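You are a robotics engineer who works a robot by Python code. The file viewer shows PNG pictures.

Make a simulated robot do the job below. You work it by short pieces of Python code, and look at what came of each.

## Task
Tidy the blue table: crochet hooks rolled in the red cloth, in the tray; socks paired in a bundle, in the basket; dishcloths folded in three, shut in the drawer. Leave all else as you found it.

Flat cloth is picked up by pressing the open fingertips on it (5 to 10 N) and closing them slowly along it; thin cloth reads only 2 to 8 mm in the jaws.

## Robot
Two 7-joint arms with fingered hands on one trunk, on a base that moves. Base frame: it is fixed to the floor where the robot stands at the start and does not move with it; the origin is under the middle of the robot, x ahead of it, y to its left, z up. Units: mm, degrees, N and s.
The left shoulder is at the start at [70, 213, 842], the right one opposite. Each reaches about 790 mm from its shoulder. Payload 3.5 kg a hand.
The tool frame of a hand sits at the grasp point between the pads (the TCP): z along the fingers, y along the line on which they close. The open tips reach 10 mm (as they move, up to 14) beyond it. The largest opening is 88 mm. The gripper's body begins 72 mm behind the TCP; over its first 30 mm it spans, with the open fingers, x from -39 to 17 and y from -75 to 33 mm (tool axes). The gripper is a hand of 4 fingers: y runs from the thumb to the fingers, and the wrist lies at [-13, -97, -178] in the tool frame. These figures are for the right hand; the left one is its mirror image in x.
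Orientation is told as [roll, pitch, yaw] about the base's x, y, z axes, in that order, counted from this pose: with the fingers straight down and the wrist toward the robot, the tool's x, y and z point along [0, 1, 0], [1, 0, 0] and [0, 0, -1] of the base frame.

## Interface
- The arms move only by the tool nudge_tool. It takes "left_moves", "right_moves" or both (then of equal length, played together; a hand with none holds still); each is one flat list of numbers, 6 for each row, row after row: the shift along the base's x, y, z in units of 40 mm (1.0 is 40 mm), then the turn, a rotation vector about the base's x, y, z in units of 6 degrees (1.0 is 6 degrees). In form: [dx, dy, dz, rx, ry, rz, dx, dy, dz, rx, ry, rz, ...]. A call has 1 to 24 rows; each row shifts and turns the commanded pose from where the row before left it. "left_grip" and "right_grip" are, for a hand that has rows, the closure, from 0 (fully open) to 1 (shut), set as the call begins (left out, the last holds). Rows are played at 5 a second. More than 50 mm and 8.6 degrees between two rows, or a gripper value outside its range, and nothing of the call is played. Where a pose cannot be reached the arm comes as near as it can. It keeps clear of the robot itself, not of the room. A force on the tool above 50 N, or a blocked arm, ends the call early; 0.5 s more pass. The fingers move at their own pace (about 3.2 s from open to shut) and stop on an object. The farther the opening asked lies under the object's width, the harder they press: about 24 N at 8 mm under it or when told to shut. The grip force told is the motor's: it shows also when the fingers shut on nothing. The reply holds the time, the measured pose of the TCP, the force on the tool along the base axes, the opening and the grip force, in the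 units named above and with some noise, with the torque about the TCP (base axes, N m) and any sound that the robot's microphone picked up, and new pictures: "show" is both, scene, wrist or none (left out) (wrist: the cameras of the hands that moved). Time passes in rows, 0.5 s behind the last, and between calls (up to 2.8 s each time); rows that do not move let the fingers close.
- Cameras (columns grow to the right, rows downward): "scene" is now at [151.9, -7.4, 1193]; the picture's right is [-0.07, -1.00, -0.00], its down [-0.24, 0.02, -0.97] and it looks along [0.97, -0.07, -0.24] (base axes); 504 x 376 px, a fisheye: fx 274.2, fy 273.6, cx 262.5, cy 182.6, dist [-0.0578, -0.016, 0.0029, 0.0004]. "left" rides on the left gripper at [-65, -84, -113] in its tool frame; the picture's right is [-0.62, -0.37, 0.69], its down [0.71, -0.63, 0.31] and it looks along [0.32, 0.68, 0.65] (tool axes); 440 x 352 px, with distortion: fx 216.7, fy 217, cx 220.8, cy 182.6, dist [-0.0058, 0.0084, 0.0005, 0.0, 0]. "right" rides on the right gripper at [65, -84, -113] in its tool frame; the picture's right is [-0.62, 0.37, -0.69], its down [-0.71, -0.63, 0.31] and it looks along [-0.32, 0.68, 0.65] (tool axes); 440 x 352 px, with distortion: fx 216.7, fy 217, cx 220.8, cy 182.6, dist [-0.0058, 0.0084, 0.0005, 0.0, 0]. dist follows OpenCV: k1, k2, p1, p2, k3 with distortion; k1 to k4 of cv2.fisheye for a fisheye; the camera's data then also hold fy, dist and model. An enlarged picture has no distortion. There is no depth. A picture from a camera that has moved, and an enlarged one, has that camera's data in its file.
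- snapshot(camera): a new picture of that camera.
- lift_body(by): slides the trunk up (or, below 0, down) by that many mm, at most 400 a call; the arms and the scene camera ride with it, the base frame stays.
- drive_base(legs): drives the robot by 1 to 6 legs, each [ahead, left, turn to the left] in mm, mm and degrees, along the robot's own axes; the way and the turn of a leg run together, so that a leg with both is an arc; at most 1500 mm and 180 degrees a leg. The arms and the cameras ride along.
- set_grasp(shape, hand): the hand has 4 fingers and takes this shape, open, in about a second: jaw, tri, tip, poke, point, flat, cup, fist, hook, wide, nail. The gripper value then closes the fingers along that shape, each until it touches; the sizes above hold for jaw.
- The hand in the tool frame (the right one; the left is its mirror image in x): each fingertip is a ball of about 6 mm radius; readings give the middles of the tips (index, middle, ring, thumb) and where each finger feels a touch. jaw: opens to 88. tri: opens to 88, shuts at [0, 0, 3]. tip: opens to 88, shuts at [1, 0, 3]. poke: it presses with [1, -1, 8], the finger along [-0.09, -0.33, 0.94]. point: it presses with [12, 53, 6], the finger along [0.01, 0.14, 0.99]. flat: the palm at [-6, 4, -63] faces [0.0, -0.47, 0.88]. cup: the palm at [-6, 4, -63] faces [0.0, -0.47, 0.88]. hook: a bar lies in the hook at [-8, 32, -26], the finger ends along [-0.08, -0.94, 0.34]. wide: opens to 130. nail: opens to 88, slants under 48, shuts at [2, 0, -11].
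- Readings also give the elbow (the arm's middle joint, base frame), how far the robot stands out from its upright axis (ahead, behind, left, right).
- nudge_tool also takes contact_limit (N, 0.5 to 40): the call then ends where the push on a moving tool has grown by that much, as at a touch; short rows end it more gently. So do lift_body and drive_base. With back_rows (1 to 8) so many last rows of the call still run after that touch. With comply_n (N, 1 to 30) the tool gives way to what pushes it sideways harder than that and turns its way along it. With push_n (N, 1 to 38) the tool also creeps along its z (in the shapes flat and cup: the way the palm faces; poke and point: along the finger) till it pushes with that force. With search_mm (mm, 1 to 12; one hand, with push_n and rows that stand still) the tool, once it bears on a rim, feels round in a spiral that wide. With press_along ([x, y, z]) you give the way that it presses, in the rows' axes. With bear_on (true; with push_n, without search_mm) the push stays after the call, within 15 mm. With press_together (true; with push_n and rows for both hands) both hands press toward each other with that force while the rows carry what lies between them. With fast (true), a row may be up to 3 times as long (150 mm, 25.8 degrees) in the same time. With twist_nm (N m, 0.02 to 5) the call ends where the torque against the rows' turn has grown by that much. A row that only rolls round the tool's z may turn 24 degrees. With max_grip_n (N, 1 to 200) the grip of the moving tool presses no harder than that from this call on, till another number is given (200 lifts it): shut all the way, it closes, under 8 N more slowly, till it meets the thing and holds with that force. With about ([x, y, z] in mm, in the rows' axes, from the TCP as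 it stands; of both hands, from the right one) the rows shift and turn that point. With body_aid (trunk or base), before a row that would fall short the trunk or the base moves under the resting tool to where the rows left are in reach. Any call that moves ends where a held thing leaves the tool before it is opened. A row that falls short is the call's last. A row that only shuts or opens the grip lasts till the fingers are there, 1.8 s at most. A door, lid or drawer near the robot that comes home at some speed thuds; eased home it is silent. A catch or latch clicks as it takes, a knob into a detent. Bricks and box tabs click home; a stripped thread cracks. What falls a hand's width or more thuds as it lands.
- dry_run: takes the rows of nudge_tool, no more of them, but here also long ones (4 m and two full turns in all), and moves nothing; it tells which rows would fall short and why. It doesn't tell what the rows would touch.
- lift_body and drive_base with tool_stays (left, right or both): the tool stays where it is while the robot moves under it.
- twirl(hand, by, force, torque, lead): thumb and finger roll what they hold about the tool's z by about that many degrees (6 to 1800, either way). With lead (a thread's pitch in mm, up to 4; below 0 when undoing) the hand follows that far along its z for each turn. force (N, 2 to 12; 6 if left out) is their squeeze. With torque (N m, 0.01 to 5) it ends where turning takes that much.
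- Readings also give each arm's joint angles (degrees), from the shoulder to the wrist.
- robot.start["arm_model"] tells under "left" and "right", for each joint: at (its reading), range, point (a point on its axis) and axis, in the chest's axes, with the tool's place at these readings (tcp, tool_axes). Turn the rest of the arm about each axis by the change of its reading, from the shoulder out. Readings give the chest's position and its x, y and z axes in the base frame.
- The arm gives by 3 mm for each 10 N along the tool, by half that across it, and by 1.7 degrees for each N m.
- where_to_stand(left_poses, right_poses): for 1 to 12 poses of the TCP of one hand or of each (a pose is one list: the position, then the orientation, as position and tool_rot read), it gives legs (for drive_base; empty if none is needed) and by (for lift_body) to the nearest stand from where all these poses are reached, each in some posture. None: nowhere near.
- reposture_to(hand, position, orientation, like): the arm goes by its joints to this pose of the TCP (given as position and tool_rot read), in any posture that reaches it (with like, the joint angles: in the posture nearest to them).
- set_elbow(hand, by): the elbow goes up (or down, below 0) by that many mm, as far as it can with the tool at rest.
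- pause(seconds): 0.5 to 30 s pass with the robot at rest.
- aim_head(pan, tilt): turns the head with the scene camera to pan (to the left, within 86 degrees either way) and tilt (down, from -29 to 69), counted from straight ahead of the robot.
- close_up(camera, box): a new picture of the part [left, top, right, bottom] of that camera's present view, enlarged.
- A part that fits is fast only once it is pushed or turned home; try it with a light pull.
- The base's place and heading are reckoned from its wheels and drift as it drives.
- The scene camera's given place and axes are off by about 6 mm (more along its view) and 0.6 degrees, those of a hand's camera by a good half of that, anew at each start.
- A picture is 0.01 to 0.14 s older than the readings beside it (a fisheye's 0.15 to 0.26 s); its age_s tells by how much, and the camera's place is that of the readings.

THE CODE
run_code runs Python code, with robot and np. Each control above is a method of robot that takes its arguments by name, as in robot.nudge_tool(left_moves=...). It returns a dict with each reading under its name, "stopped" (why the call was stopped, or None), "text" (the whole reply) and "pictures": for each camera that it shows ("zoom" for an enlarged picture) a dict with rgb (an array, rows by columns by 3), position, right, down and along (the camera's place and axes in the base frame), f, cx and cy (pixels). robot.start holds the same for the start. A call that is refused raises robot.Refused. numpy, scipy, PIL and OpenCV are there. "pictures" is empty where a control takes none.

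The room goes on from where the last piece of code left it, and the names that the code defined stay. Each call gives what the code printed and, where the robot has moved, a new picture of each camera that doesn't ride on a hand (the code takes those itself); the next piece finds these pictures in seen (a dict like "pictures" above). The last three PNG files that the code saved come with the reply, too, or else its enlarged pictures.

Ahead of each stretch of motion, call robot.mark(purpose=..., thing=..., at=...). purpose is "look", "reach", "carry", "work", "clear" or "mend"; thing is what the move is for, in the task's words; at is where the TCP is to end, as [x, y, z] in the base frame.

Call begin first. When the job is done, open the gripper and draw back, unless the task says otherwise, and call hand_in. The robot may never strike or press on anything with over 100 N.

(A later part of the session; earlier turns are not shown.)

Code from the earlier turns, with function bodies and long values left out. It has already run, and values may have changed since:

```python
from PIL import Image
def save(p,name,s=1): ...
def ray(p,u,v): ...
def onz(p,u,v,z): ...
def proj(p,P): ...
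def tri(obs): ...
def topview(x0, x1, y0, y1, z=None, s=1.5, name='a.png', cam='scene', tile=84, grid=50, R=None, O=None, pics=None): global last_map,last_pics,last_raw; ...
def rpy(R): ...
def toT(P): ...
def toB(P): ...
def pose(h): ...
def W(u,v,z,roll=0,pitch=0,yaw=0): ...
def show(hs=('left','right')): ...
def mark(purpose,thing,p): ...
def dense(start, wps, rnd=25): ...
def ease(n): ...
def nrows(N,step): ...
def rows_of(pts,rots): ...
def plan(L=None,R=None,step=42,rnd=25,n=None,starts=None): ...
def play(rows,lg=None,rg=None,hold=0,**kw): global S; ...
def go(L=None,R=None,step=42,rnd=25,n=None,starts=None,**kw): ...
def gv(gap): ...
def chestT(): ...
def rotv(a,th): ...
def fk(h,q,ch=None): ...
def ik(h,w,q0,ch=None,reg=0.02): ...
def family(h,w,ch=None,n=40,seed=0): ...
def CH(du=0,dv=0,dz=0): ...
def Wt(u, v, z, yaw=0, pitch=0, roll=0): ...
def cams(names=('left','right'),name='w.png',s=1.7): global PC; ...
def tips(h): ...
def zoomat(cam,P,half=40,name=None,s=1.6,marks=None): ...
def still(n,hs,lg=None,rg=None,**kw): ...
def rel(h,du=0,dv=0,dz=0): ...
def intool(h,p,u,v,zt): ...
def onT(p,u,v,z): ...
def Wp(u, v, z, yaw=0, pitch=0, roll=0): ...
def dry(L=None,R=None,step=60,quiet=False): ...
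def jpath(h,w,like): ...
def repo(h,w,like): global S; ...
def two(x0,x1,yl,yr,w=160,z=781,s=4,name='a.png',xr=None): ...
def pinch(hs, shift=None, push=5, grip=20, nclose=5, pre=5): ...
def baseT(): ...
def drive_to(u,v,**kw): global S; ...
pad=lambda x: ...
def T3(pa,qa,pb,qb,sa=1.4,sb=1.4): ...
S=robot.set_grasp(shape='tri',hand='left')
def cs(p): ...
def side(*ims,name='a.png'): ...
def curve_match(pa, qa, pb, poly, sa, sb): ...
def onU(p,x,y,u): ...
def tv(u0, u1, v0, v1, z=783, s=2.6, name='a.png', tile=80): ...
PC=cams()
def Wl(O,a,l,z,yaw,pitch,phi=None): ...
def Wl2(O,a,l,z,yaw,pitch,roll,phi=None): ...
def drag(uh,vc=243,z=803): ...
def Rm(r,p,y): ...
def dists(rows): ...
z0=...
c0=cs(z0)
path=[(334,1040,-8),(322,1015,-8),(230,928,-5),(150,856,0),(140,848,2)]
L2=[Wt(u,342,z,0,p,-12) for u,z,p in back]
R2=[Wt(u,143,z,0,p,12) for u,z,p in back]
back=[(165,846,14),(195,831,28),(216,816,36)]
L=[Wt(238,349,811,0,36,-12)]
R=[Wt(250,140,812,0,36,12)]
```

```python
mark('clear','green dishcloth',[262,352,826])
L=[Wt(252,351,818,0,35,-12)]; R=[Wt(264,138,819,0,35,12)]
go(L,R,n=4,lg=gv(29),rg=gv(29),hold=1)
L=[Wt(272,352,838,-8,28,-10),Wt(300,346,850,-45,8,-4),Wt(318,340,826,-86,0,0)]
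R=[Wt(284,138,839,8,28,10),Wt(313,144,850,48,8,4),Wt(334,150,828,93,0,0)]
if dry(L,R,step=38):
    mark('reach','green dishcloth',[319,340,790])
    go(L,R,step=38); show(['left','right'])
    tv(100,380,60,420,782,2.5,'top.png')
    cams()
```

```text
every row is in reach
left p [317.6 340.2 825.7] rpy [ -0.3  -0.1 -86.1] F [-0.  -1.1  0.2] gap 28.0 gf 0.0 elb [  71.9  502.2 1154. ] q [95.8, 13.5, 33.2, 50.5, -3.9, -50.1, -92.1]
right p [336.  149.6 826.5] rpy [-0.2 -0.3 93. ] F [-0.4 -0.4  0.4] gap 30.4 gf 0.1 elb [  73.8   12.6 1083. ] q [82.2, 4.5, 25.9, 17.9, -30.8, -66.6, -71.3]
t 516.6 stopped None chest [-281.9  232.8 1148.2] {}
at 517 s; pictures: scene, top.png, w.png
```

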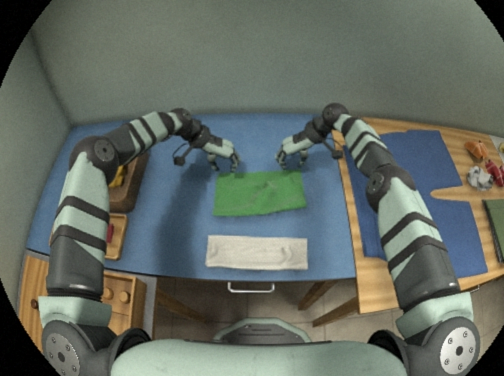

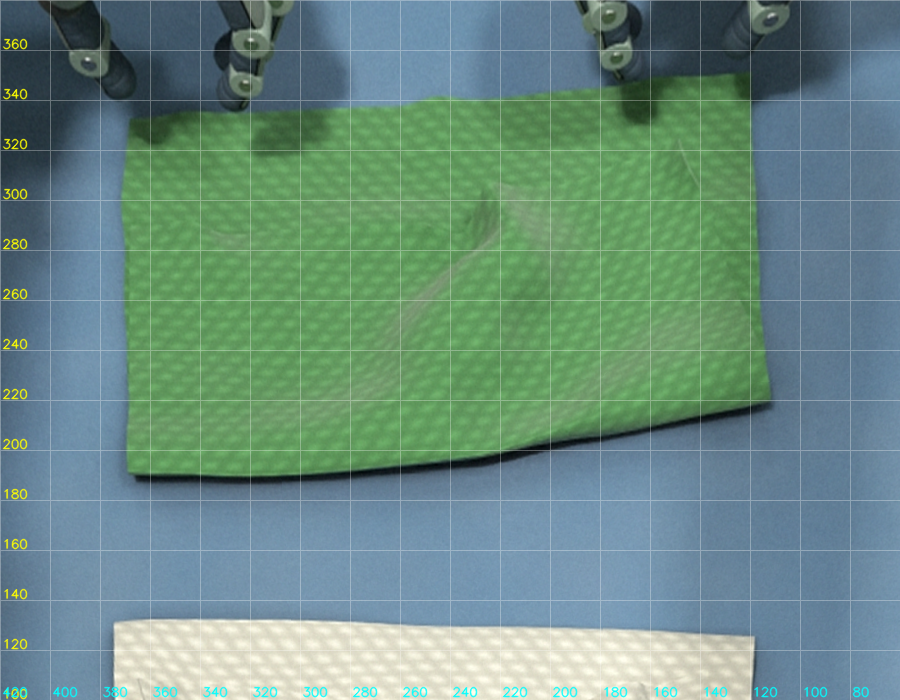

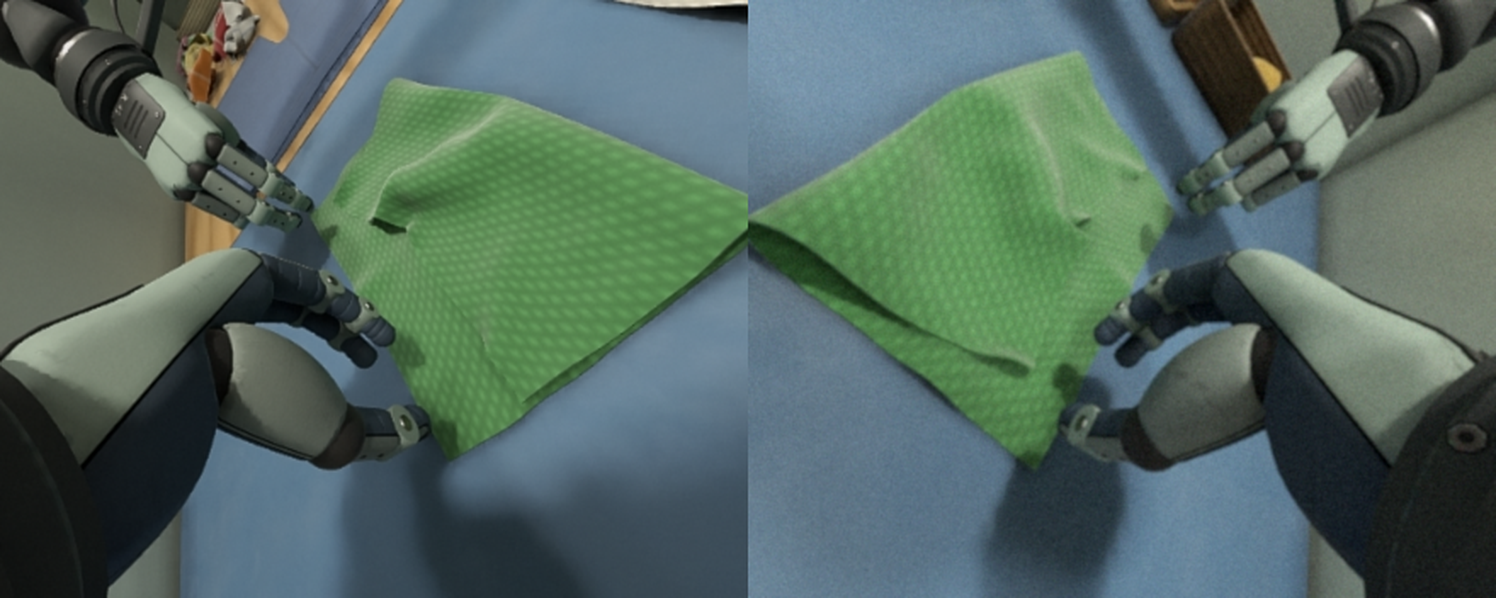

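```python
L=[Wp(322,290,822,-86,-8),Wp(327,256,812,-86,-12),Wp(327,255,796,-86,-12)]
R=[Wp(285,165,832,95,-8),Wp(246,215,820,97,-12),Wp(246,228,801,97,-12)]
print(dry(L,R,step=38))
print(dry(L,R+[Wp(246,228,792,97,-12),Wp(194,228,792,92,-12)],step=38))
zl,i1=zoomat('left',[270,230,785],half=90,s=1.7); zr,i2=zoomat('right',[270,200,785],half=110,s=1.7); Image.fromarray(np.hstack([i1,i2])).save('z.png')
```

```text
every row is in reach
True
every row is in reach
True
at 517 s; pictures: scene, z.png
```

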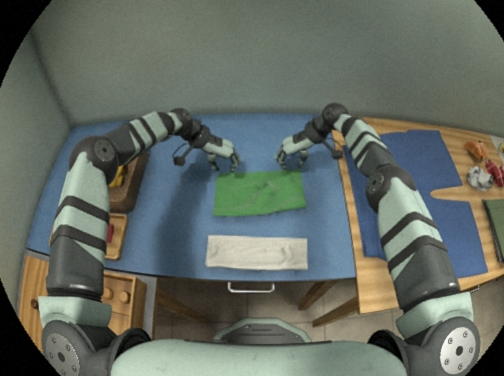

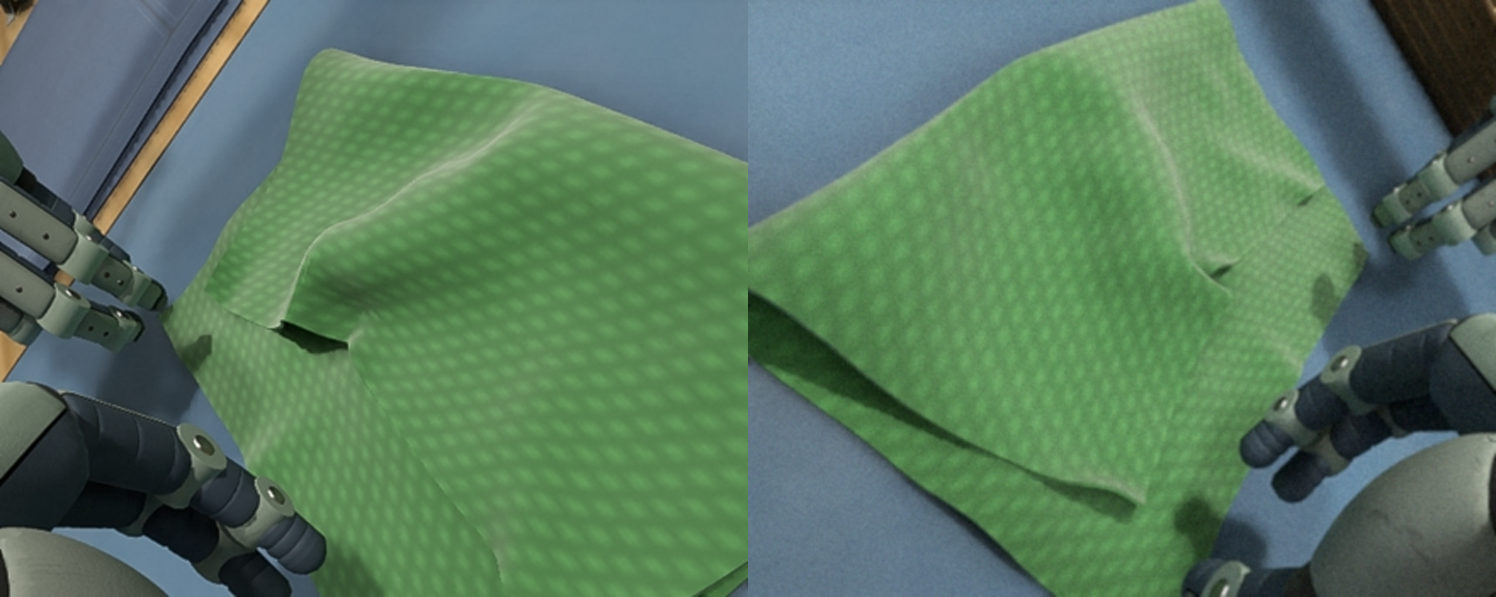

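```python
L=[Wp(322,318,824,-86,-6),Wp(327,258,815,-86,-12),Wp(327,255,797,-86,-12)]
R=[Wp(266,158,830,95,-8),Wp(244,218,822,97,-12),Wp(244,229,808,97,-12)]
if dry(L,R,step=38):
    mark('mend','green dishcloth flap',[244,229,792])
    go(L,R,n=12,lg=gv(84),rg=gv(86))
    still(5,['left'],push_n=8); show(['left','right']); print(tips('left'),tips('right'))
    tv(100,380,60,420,782,2.5,'top.png')
    cams()
```

```text
every row is in reach
left p [330.1 254.4 788.8] rpy [ 12.2  -1.1 -86.2] F [-1.1 -1.   8.9] gap 80.4 gf 7.0 elb [  77.5  457.6 1133. ] q [91.9, 4.8, 33.2, 52.3, -6.2, -30.1, -93.7]
right p [241.5 228.9 809.1] rpy [-11.7   1.6  96.6] F [-0.6 -0.5  0.1] gap 80.4 gf 0.2 elb [  67.    83.8 1216.1] q [109.2, -12.3, -3.6, 78.1, -42.6, -10.9, -72.9]
t 521.0 stopped None chest [-283.9  233.1 1147.6] {}
[[328.3 206.3 785.1]
 [340.6 209.6 787.6]
 [340.1 262.  839.3]
 [327.7 301.9 786.8]] [[228.4 275.5 803.5]
 [242.8 278.3 806.6]
 [253.2 225.6 859. ]
 [248.  179.4 808.6]]
at 521 s; pictures: scene, top.png, w.png
```

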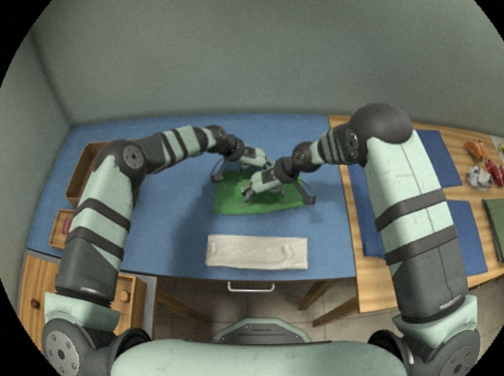

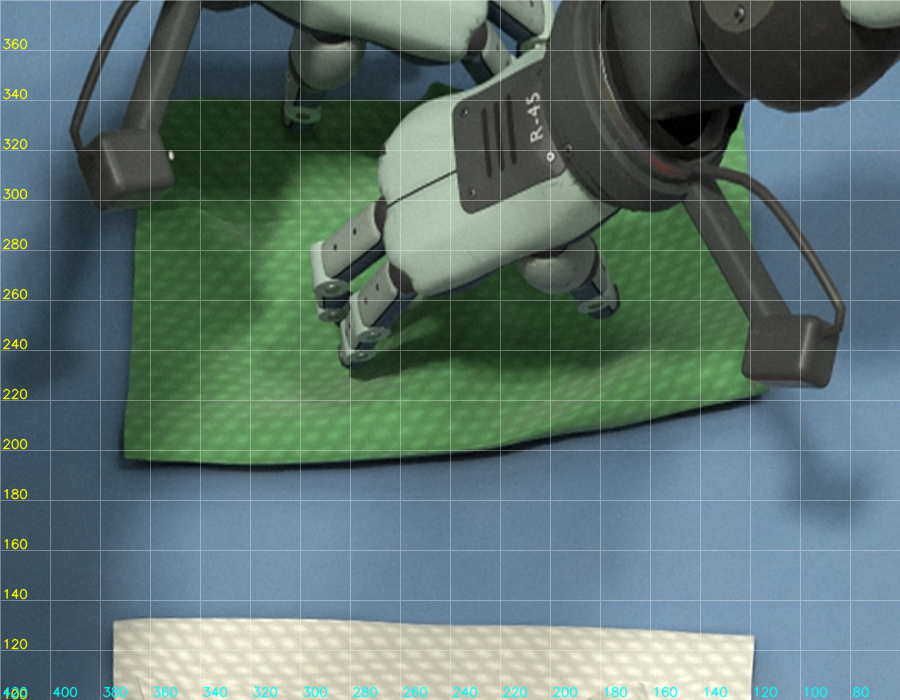

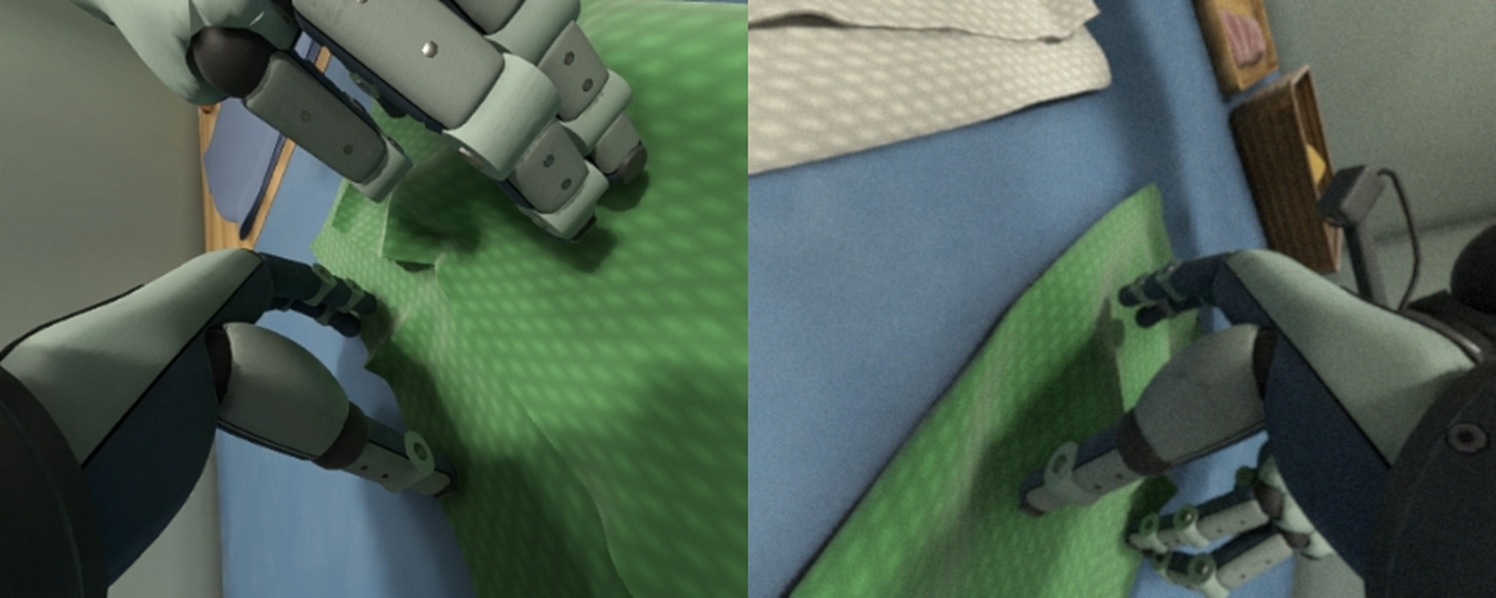

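```python
go(R=[Wp(247,229,795,97,-9,2.5)],n=2)
still(3,['right'],push_n=3); show(['right']); print(tips('right')); print([l for l in S['text'].split('\n') if 'touch' in l])
p,Rr=pose('right')
rows=plan(R=[Wp(p[0]-49,p[1],p[2],91,-9,2.5)],n=9)
play(rows,hold=1,push_n=3); show(['left','right'])
tv(100,380,60,420,782,2.5,'top.png')
cams()
```

```text
right p [247.5 229.  793.6] rpy [-9.5 -1.6 97.1] F [-0.8  0.4  2.6] gap 80.4 gf 0.0 elb [  75.4   67.6 1187.1] q [103.4, -8.9, -2.7, 70.5, -44.9, -15.2, -72.0]
t 523.1 stopped None chest [-283.1  232.4 1147.6] {}
[[233.8 275.7 791. ]
 [248.4 278.5 793.6]
 [261.5 223.3 842.7]
 [254.4 179.6 790.3]]
[]
left p [330.3 254.5 789.4] rpy [ 12.2  -1.2 -86.4] F [-0.9 -1.3  6.9] gap 74.4 gf 0.3 elb [  77.4  457.4 1134.1] q [92.0, 4.8, 33.3, 52.4, -6.3, -30.2, -93.8]
right p [200.1 229.4 792.5] rpy [-9.3 -1.8 91.2] F [ 2.7 -0.1  5.6] gap 77.6 gf 0.0 elb [  66.    82.9 1220.1] q [110.1, -11.9, -2.4, 89.2, -42.6, -1.4, -73.9]
t 525.6 stopped None chest [-283.4  233.2 1147.5] {}
at 527 s; pictures: scene, top.png, w.png
```

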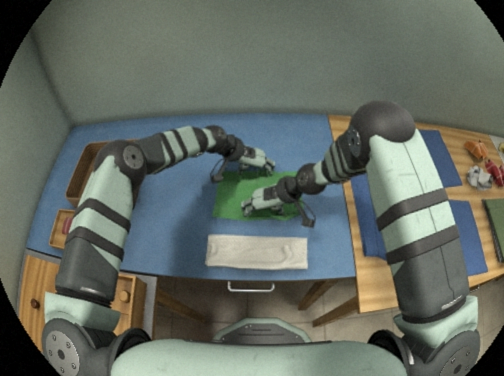

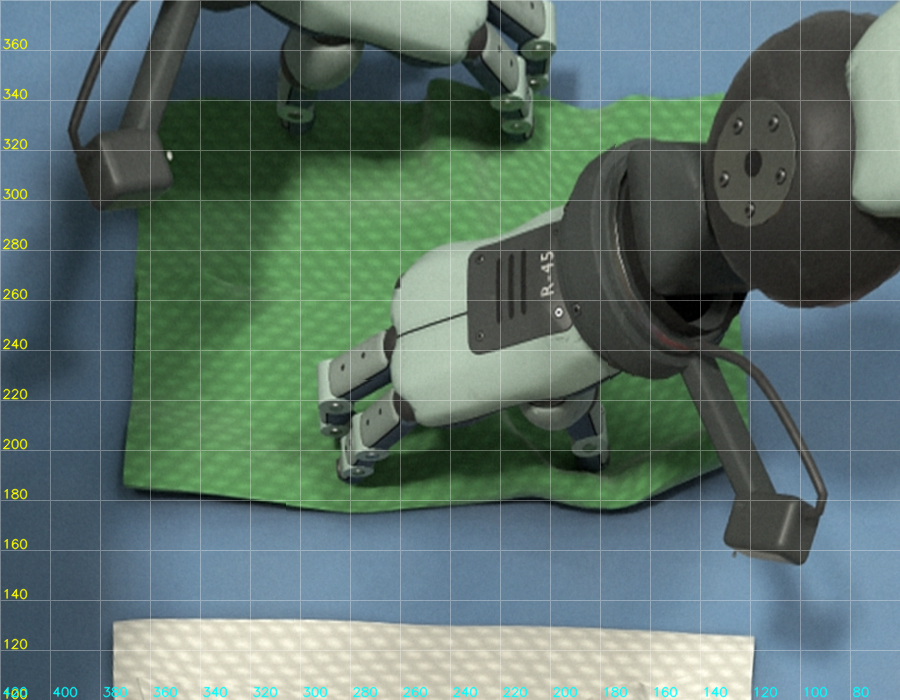

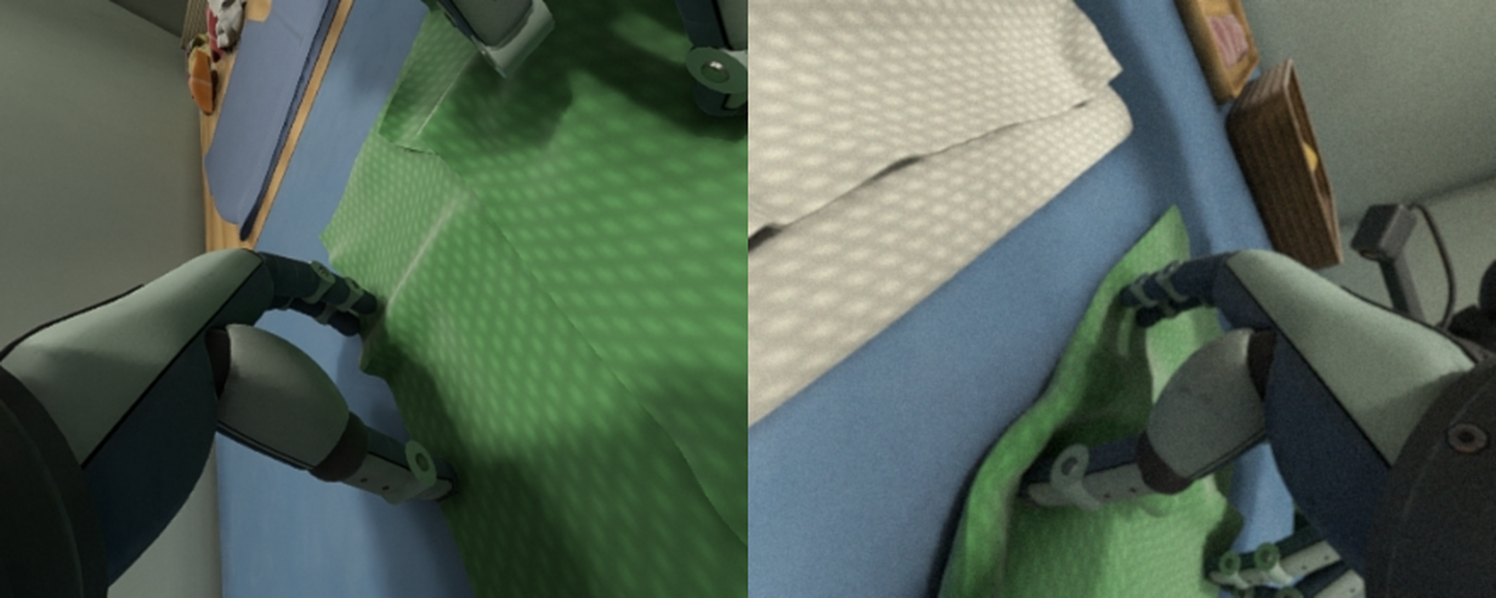

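```python
mark('clear','green dishcloth',[326,338,822])
go([rel('left',0,0,16)],[rel('right',0,0,20)],n=3)
L=[Wp(329,275,826,-86,-10),Wp(326,337,824,-88,-4)]
R=[Wp(215,205,834,92,-8),Wp(290,158,834,92,-6),Wp(330,150,826,91,-5)]
if dry(L,R,step=38):
    mark('reach','green dishcloth',[326,338,790])
    go(L,R,n=11,lg=gv(29),rg=gv(29)); show(['left','right'])
    tv(100,380,60,420,782,2.5,'top.png')
    cams()
```

```text
STOPPED: stopped in row 3 (left hand): the held thing left the tool; the commanded pose is now the measured one
every row is in reach
left p [325.6 337.7 824.3] rpy [  4.1  -0.1 -88.2] F [-0.1 -0.9  0.3] gap 27.6 gf 0.0 elb [  72.7  500.4 1155. ] q [96.6, 12.9, 30.6, 51.5, -8.0, -46.8, -92.9]
right p [331.6 149.5 826. ] rpy [-5.1  0.4 91. ] F [-0.3 -0.5  0.3] gap 28.8 gf 0.1 elb [  80.6    2.7 1133. ] q [92.9, 4.6, 7.0, 37.8, -43.8, -44.2, -62.4]
t 531.3 stopped None chest [-281.8  233.  1146.4] {}
at 531 s; pictures: scene, top.png, w.png
```

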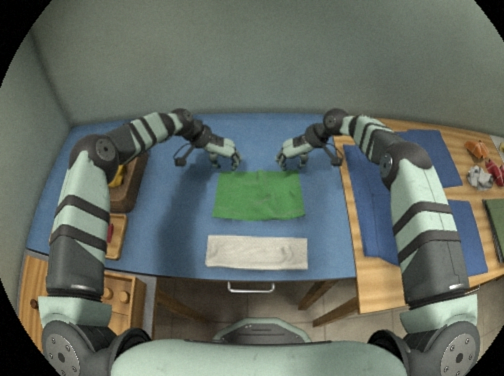

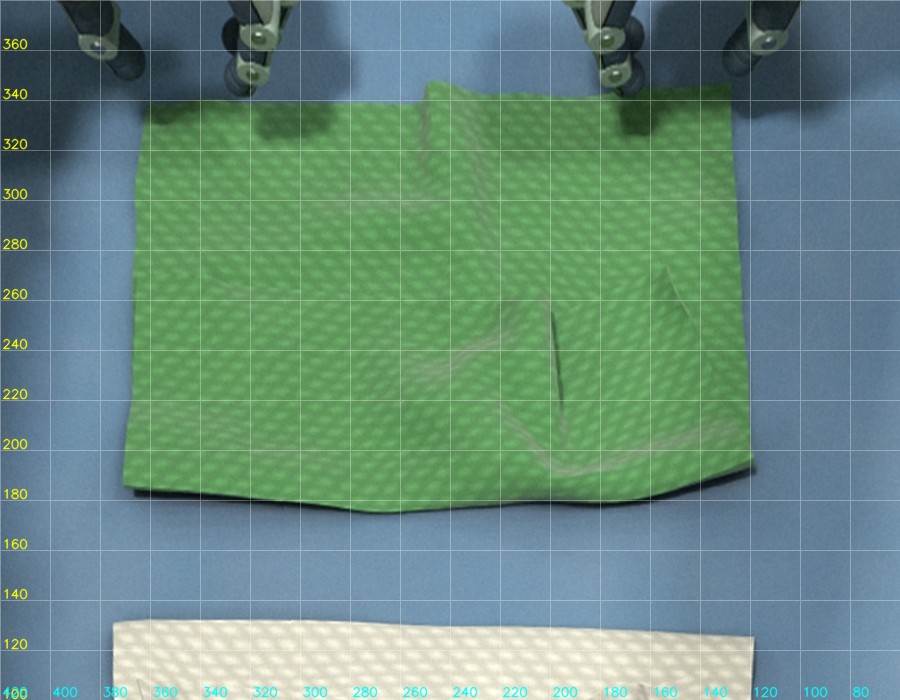

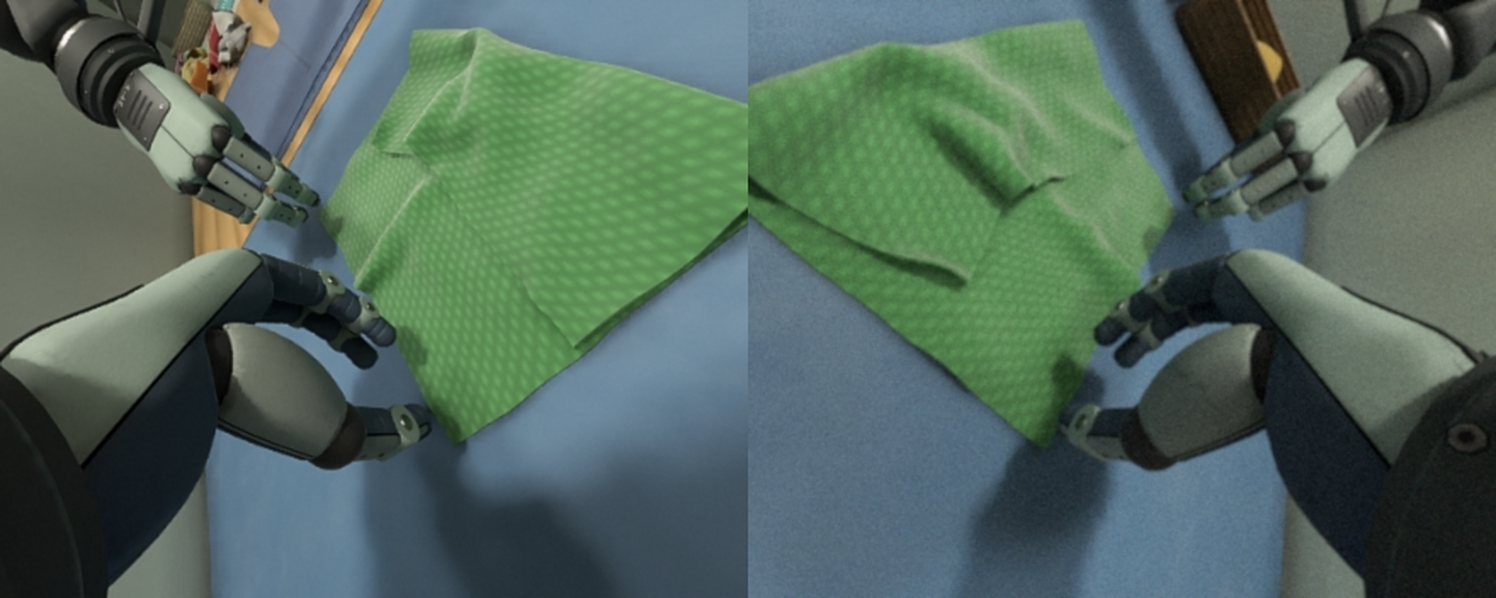

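```python
L=[Wp(327,334,810,-89,-1),Wp(327,333,796,-89,0)]
R=[Wp(285,162,826,92,-5),Wp(257,168,815,92,-3),Wp(256,168,801,92,-2)]
if dry(L,R,step=38):
    mark('reach','green dishcloth',[327,333,790])
    go(L,R,n=6,rg=gv(9))
    pinch(['left'],shift={'left':[0,-14,0]},push=6,grip=16); print(S['left_fingertips'])
    tv(100,380,60,420,782,2.5,'top.png')
    cams()
```

```text
every row is in reach
left p [328.  332.6 789.3] rpy [ -0.2   0.  -89. ] F [-0.6 -0.6  5. ] gap 29.2 gf 0.1 elb [  71.7  470.1 1093.8] q [84.5, 7.3, 33.4, 30.7, -7.7, -58.7, -92.1]
t 535.1 stopped None chest [-282.9  232.9 1146.4] {}
left p [328.4 318.  790. ] rpy [ -0.1  -0.1 -89. ] F [-0.4  0.2  6.9] gap 0.0 gf 15.9 elb [  72.6  460.9 1093.2] q [84.2, 5.6, 33.7, 29.9, -7.3, -58.3, -91.3]
t 537.2 stopped None chest [-282.8  233.  1146.4] {}
[[-8.7, 0.5, 3.3], [5.3, 1.5, 3.3], [21.2, -6.1, -48.0], [1.0, -9.4, 2.9]]
at 537 s; pictures: scene, top.png, w.png
```

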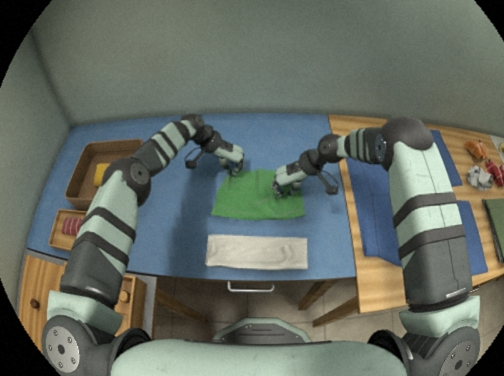

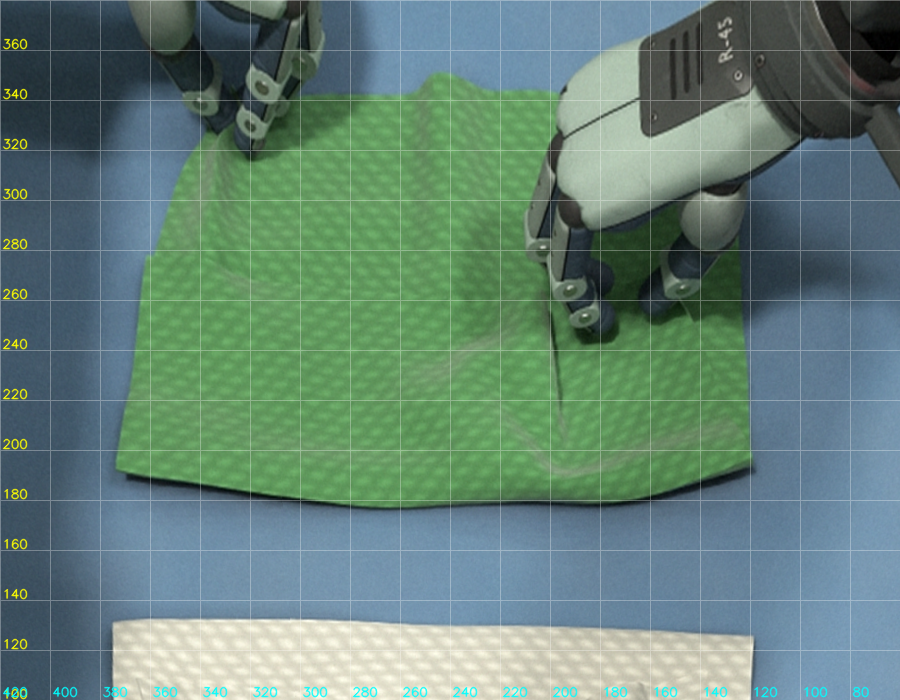

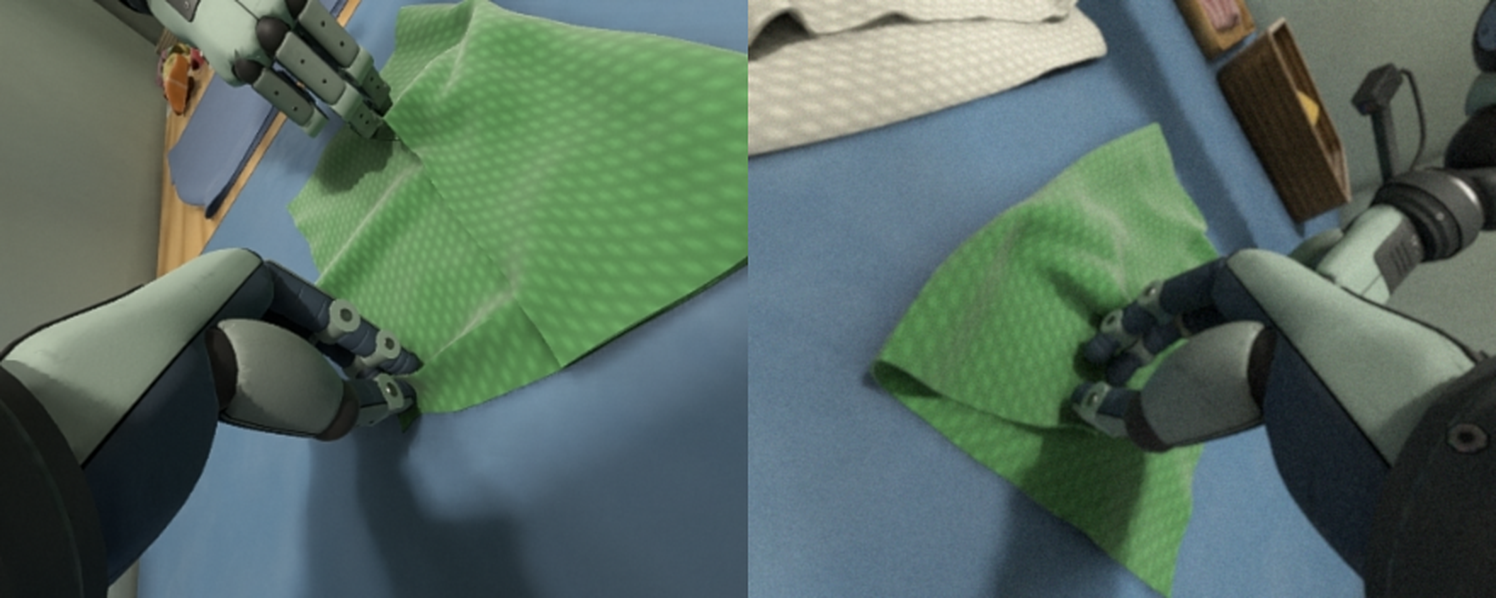

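```python
mark('mend','green dishcloth flap',[243,135,792])
go(R=[Wp(255,168,795,92,-2)],n=1)
still(3,['right'],push_n=2.5); show(['right'])
p,Rr=pose('right')
play(plan(R=[(p+[-13,-33,0],Rr)],n=7),hold=1,push_n=2.5); show(['left','right'])
tv(100,380,60,420,782,2.5,'top.png')
cams()
```

```text
right p [255.3 168.4 794.3] rpy [-2.  -0.1 92. ] F [-0.4 -1.3  2.5] gap 10.0 gf 0.0 elb [  79.3   28.1 1180. ] q [102.0, -1.4, -3.5, 65.9, -46.4, -25.3, -66.8]
t 538.8 stopped None chest [-283.2  232.7 1146.6] {}
left p [328.  318.3 789.9] rpy [ -0.2  -0.1 -89. ] F [-0.1 -0.2  6.2] gap 0.0 gf 15.9 elb [  72.8  461.1 1093.1] q [84.1, 5.6, 33.7, 29.8, -7.3, -58.4, -91.3]
right p [242.3 134.8 794.6] rpy [-2.  -0.2 92. ] F [-0.   0.7  3.5] gap 7.2 gf 0.1 elb [  77.9   13.1 1190.2] q [104.0, 1.2, -6.8, 71.4, -48.8, -23.9, -70.7]
t 540.9 stopped None chest [-283.2  232.9 1146.5] {}
at 541 s; pictures: scene, top.png, w.png
```

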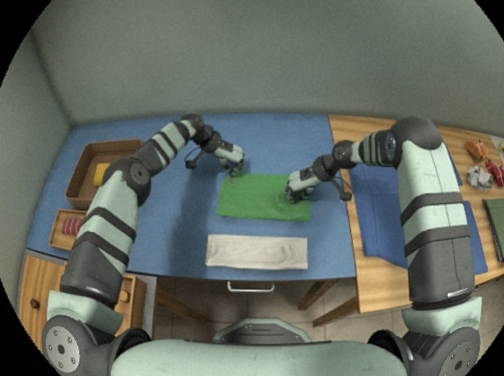

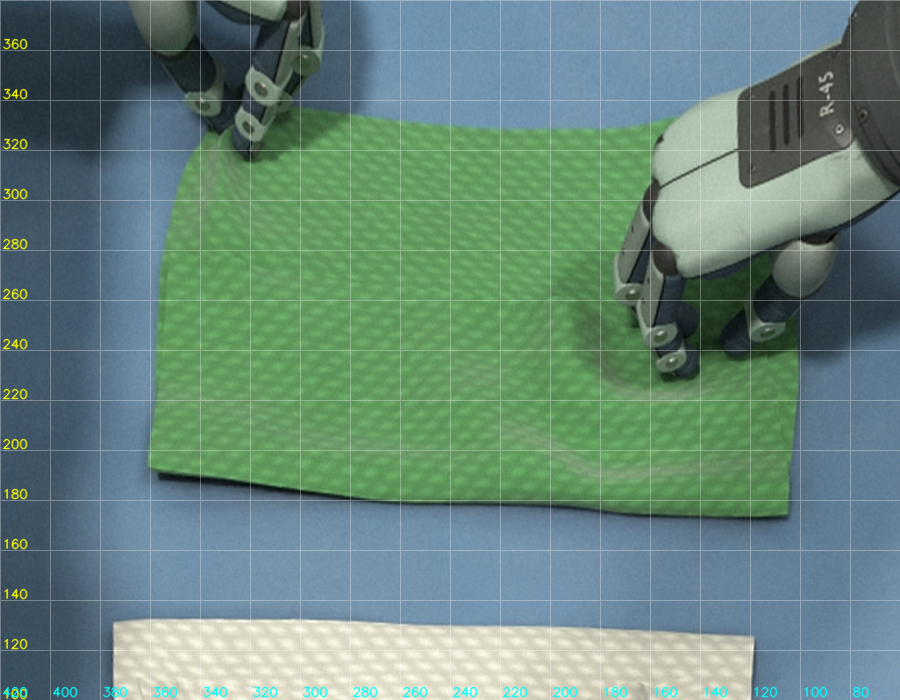

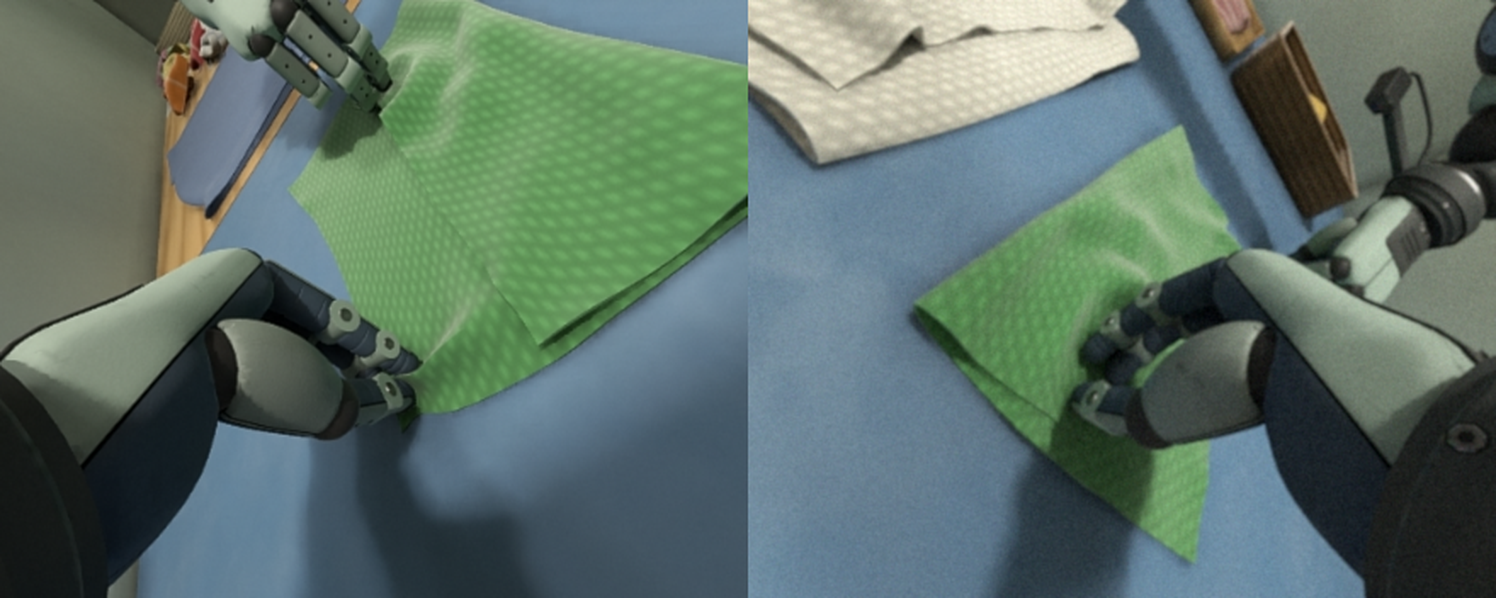

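```python
cr=onT(PC['right'],444/1.7,562/1.7,781); cl=onT(PC['left'],290/1.7,188/1.7,781); print(cr,cl)
for q in [(455,490),(458,430)]: print(onT(PC['right'],q[0]/1.7,q[1]/1.7,781))
for q in [(540,347),(490,270),(430,195),(385,130)]: print('flap edge',onT(PC['left'],q[0]/1.7,q[1]/1.7,784))
```

```text
[341.  111.7 781. ] [337.3 100.6 781. ]
[336.  145.1 781. ]
[325.3 175.7 781. ]
flap edge [275.8 347.2 784. ]
flap edge [269.9 311.3 784. ]
flap edge [265.  253.8 784. ]
flap edge [255.3 179.1 784. ]
at 541 s; pictures: none, as the robot has not moved
```

```python
R=[rel('right',2,0,20),Wp(290,136,824,92,-4),Wp(322,138,812,93,-4)]
if dry(R=R,step=38):
    mark('reach','green dishcloth',[323,138,792])
    go(R=R[:1],n=2)
    go(R=R[1:],n=5,rg=gv(29)); show(['right'])
    tv(100,380,60,420,782,2.5,'top.png')
    cams()
```

```text
every row is in reach
right p [322.5 137.9 811.7] rpy [-3.8  0.5 93.1] F [-0.5 -0.3  0.6] gap 27.6 gf 0.0 elb [  79.1   -3.1 1114.9] q [89.4, 5.8, 7.7, 33.8, -46.0, -47.7, -62.8]
t 543.9 stopped None chest [-282.8  232.6 1146.5] {}
at 544 s; pictures: scene, top.png, w.png
```

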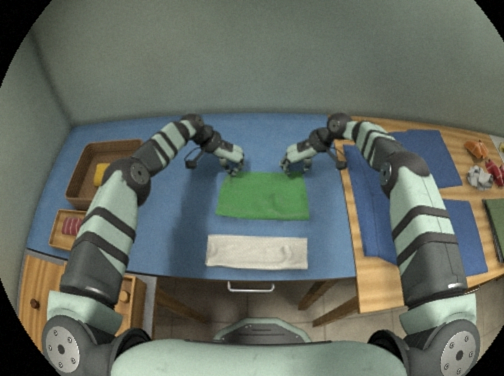

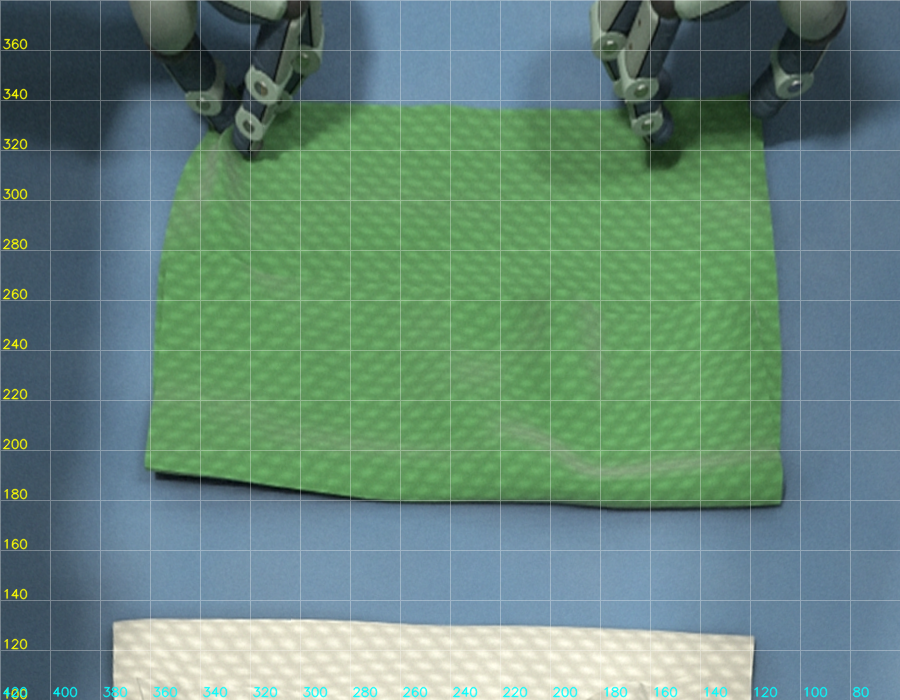

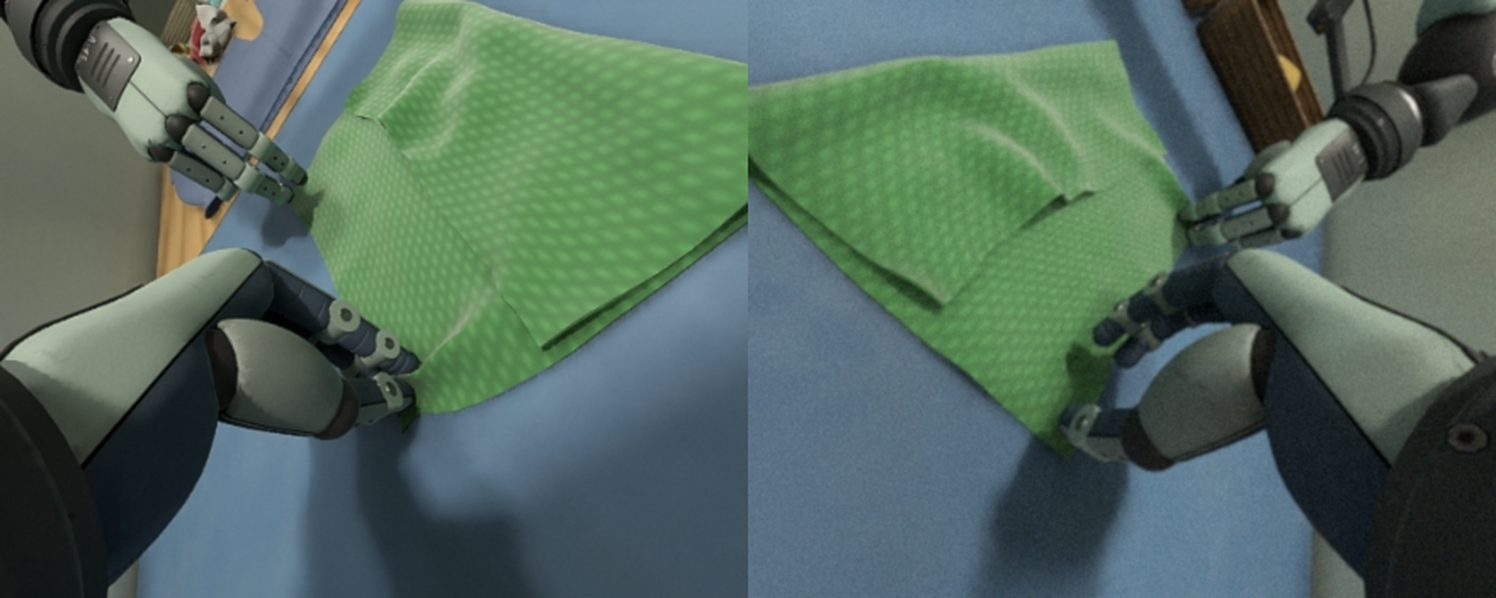

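```python
R=[Wp(327,145,797,91,-2)]
if dry(R=R):
    go(R=R,n=2)
    pinch(['right'],shift={'right':[0,14,0]},push=6,grip=16); print(S['right_fingertips'])
    zr,i2=zoomat('right',pose('right')[0],half=60,s=1.4,name='z.png')
    tv(100,380,60,420,782,2.5,'top.png')
```

```text
every row is in reach
right p [328.5 145.9 794.3] rpy [-2.2 -0.1 90.9] F [-1.5 -1.   5.7] gap 30.8 gf 0.0 elb [  72.9    4.5 1078.1] q [81.9, 5.3, 17.4, 23.1, -38.3, -55.5, -66.1]
t 546.2 stopped None chest [-283.5  232.8 1146.5] {}
right p [328.4 161.  794.7] rpy [-2.3 -0.1 91. ] F [-0.7 -0.3  6.4] gap 0.0 gf 15.6 elb [  73.7   12.6 1078.2] q [82.0, 3.8, 17.2, 23.2, -37.5, -54.7, -65.5]
t 548.3 stopped None chest [-283.3  232.9 1146.5] {}
[[8.6, -0.4, 2.9], [-6.8, 0.6, 3.6], [-21.3, -6.1, -50.0], [-0.2, -7.6, 2.7]]
at 548 s; pictures: scene, z.png, top.png
```

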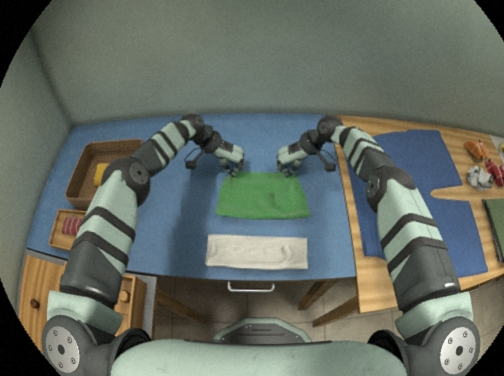

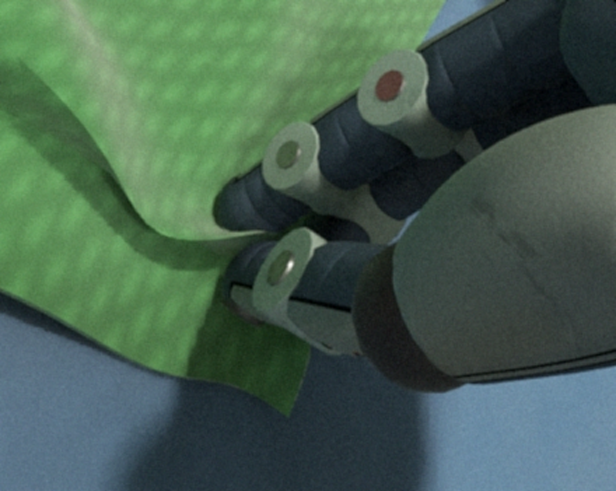

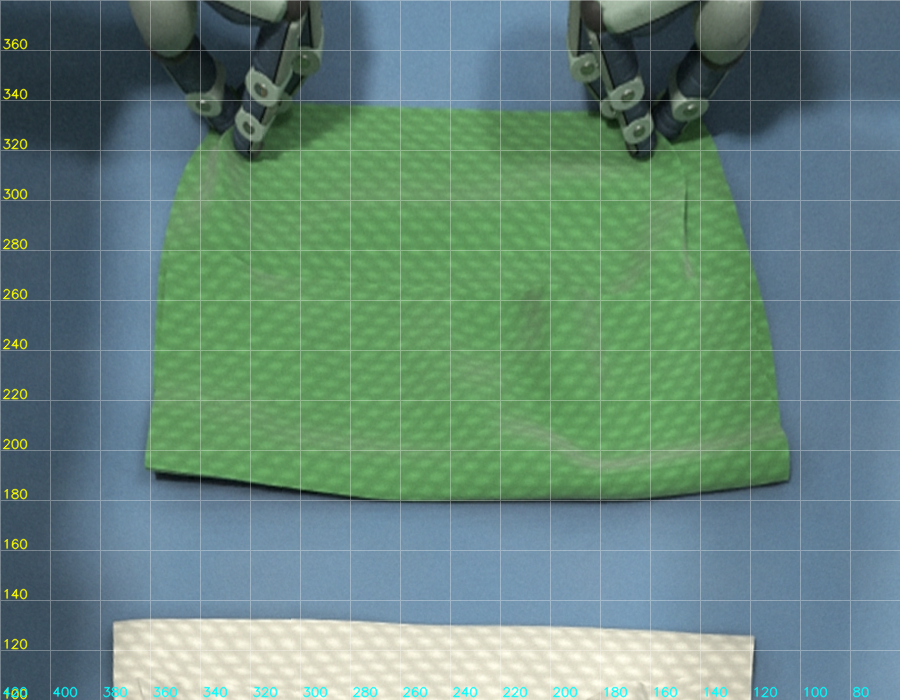

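```python
arc=[(321,813,-6),(299,829,-17),(271,833,-30),(245,826,-43),(224,815,-52)]
L=[Wp(u,318-3*i/4,z,-89,p) for i,(u,z,p) in enumerate(arc)]; R=[Wp(u-1,160-5*i/4,z+3,91,p) for i,(u,z,p) in enumerate(arc)]
if dry(L,R,step=40):
    mark('work','green dishcloth',L[-1][0])
    go(L,R,step=26)
    show(['left','right'])
    tv(100,380,60,420,782,2.5,'top.png')
    cams()
    z1,i1=zoomat('left',[240,350,795],half=80,s=1.4); z2,i2=zoomat('right',[240,120,795],half=80,s=1.4); Image.fromarray(np.hstack([i1,i2])).save('z.png')
```

```text
every row is in reach
left p [223.4 313.9 811.3] rpy [ 51.9  -1.1 -89.5] F [-1.5 -1.6 -0.8] gap 0.0 gf 16.5 elb [  56.4  555.  1172. ] q [101.0, 22.8, 17.6, 110.7, -40.2, 31.0, -147.2]
right p [222.2 154.  815.2] rpy [-51.8   0.7  90.7] F [-0.4  0.3  0.3] gap 0.0 gf 16.2 elb [  75.2   54.3 1198.9] q [105.8, -7.4, -12.8, 109.6, -65.3, 43.0, -128.9]
t 552.1 stopped None chest [-282.7  233.1 1146.4] {}
at 555 s; pictures: scene, top.png, w.png, z.png
```

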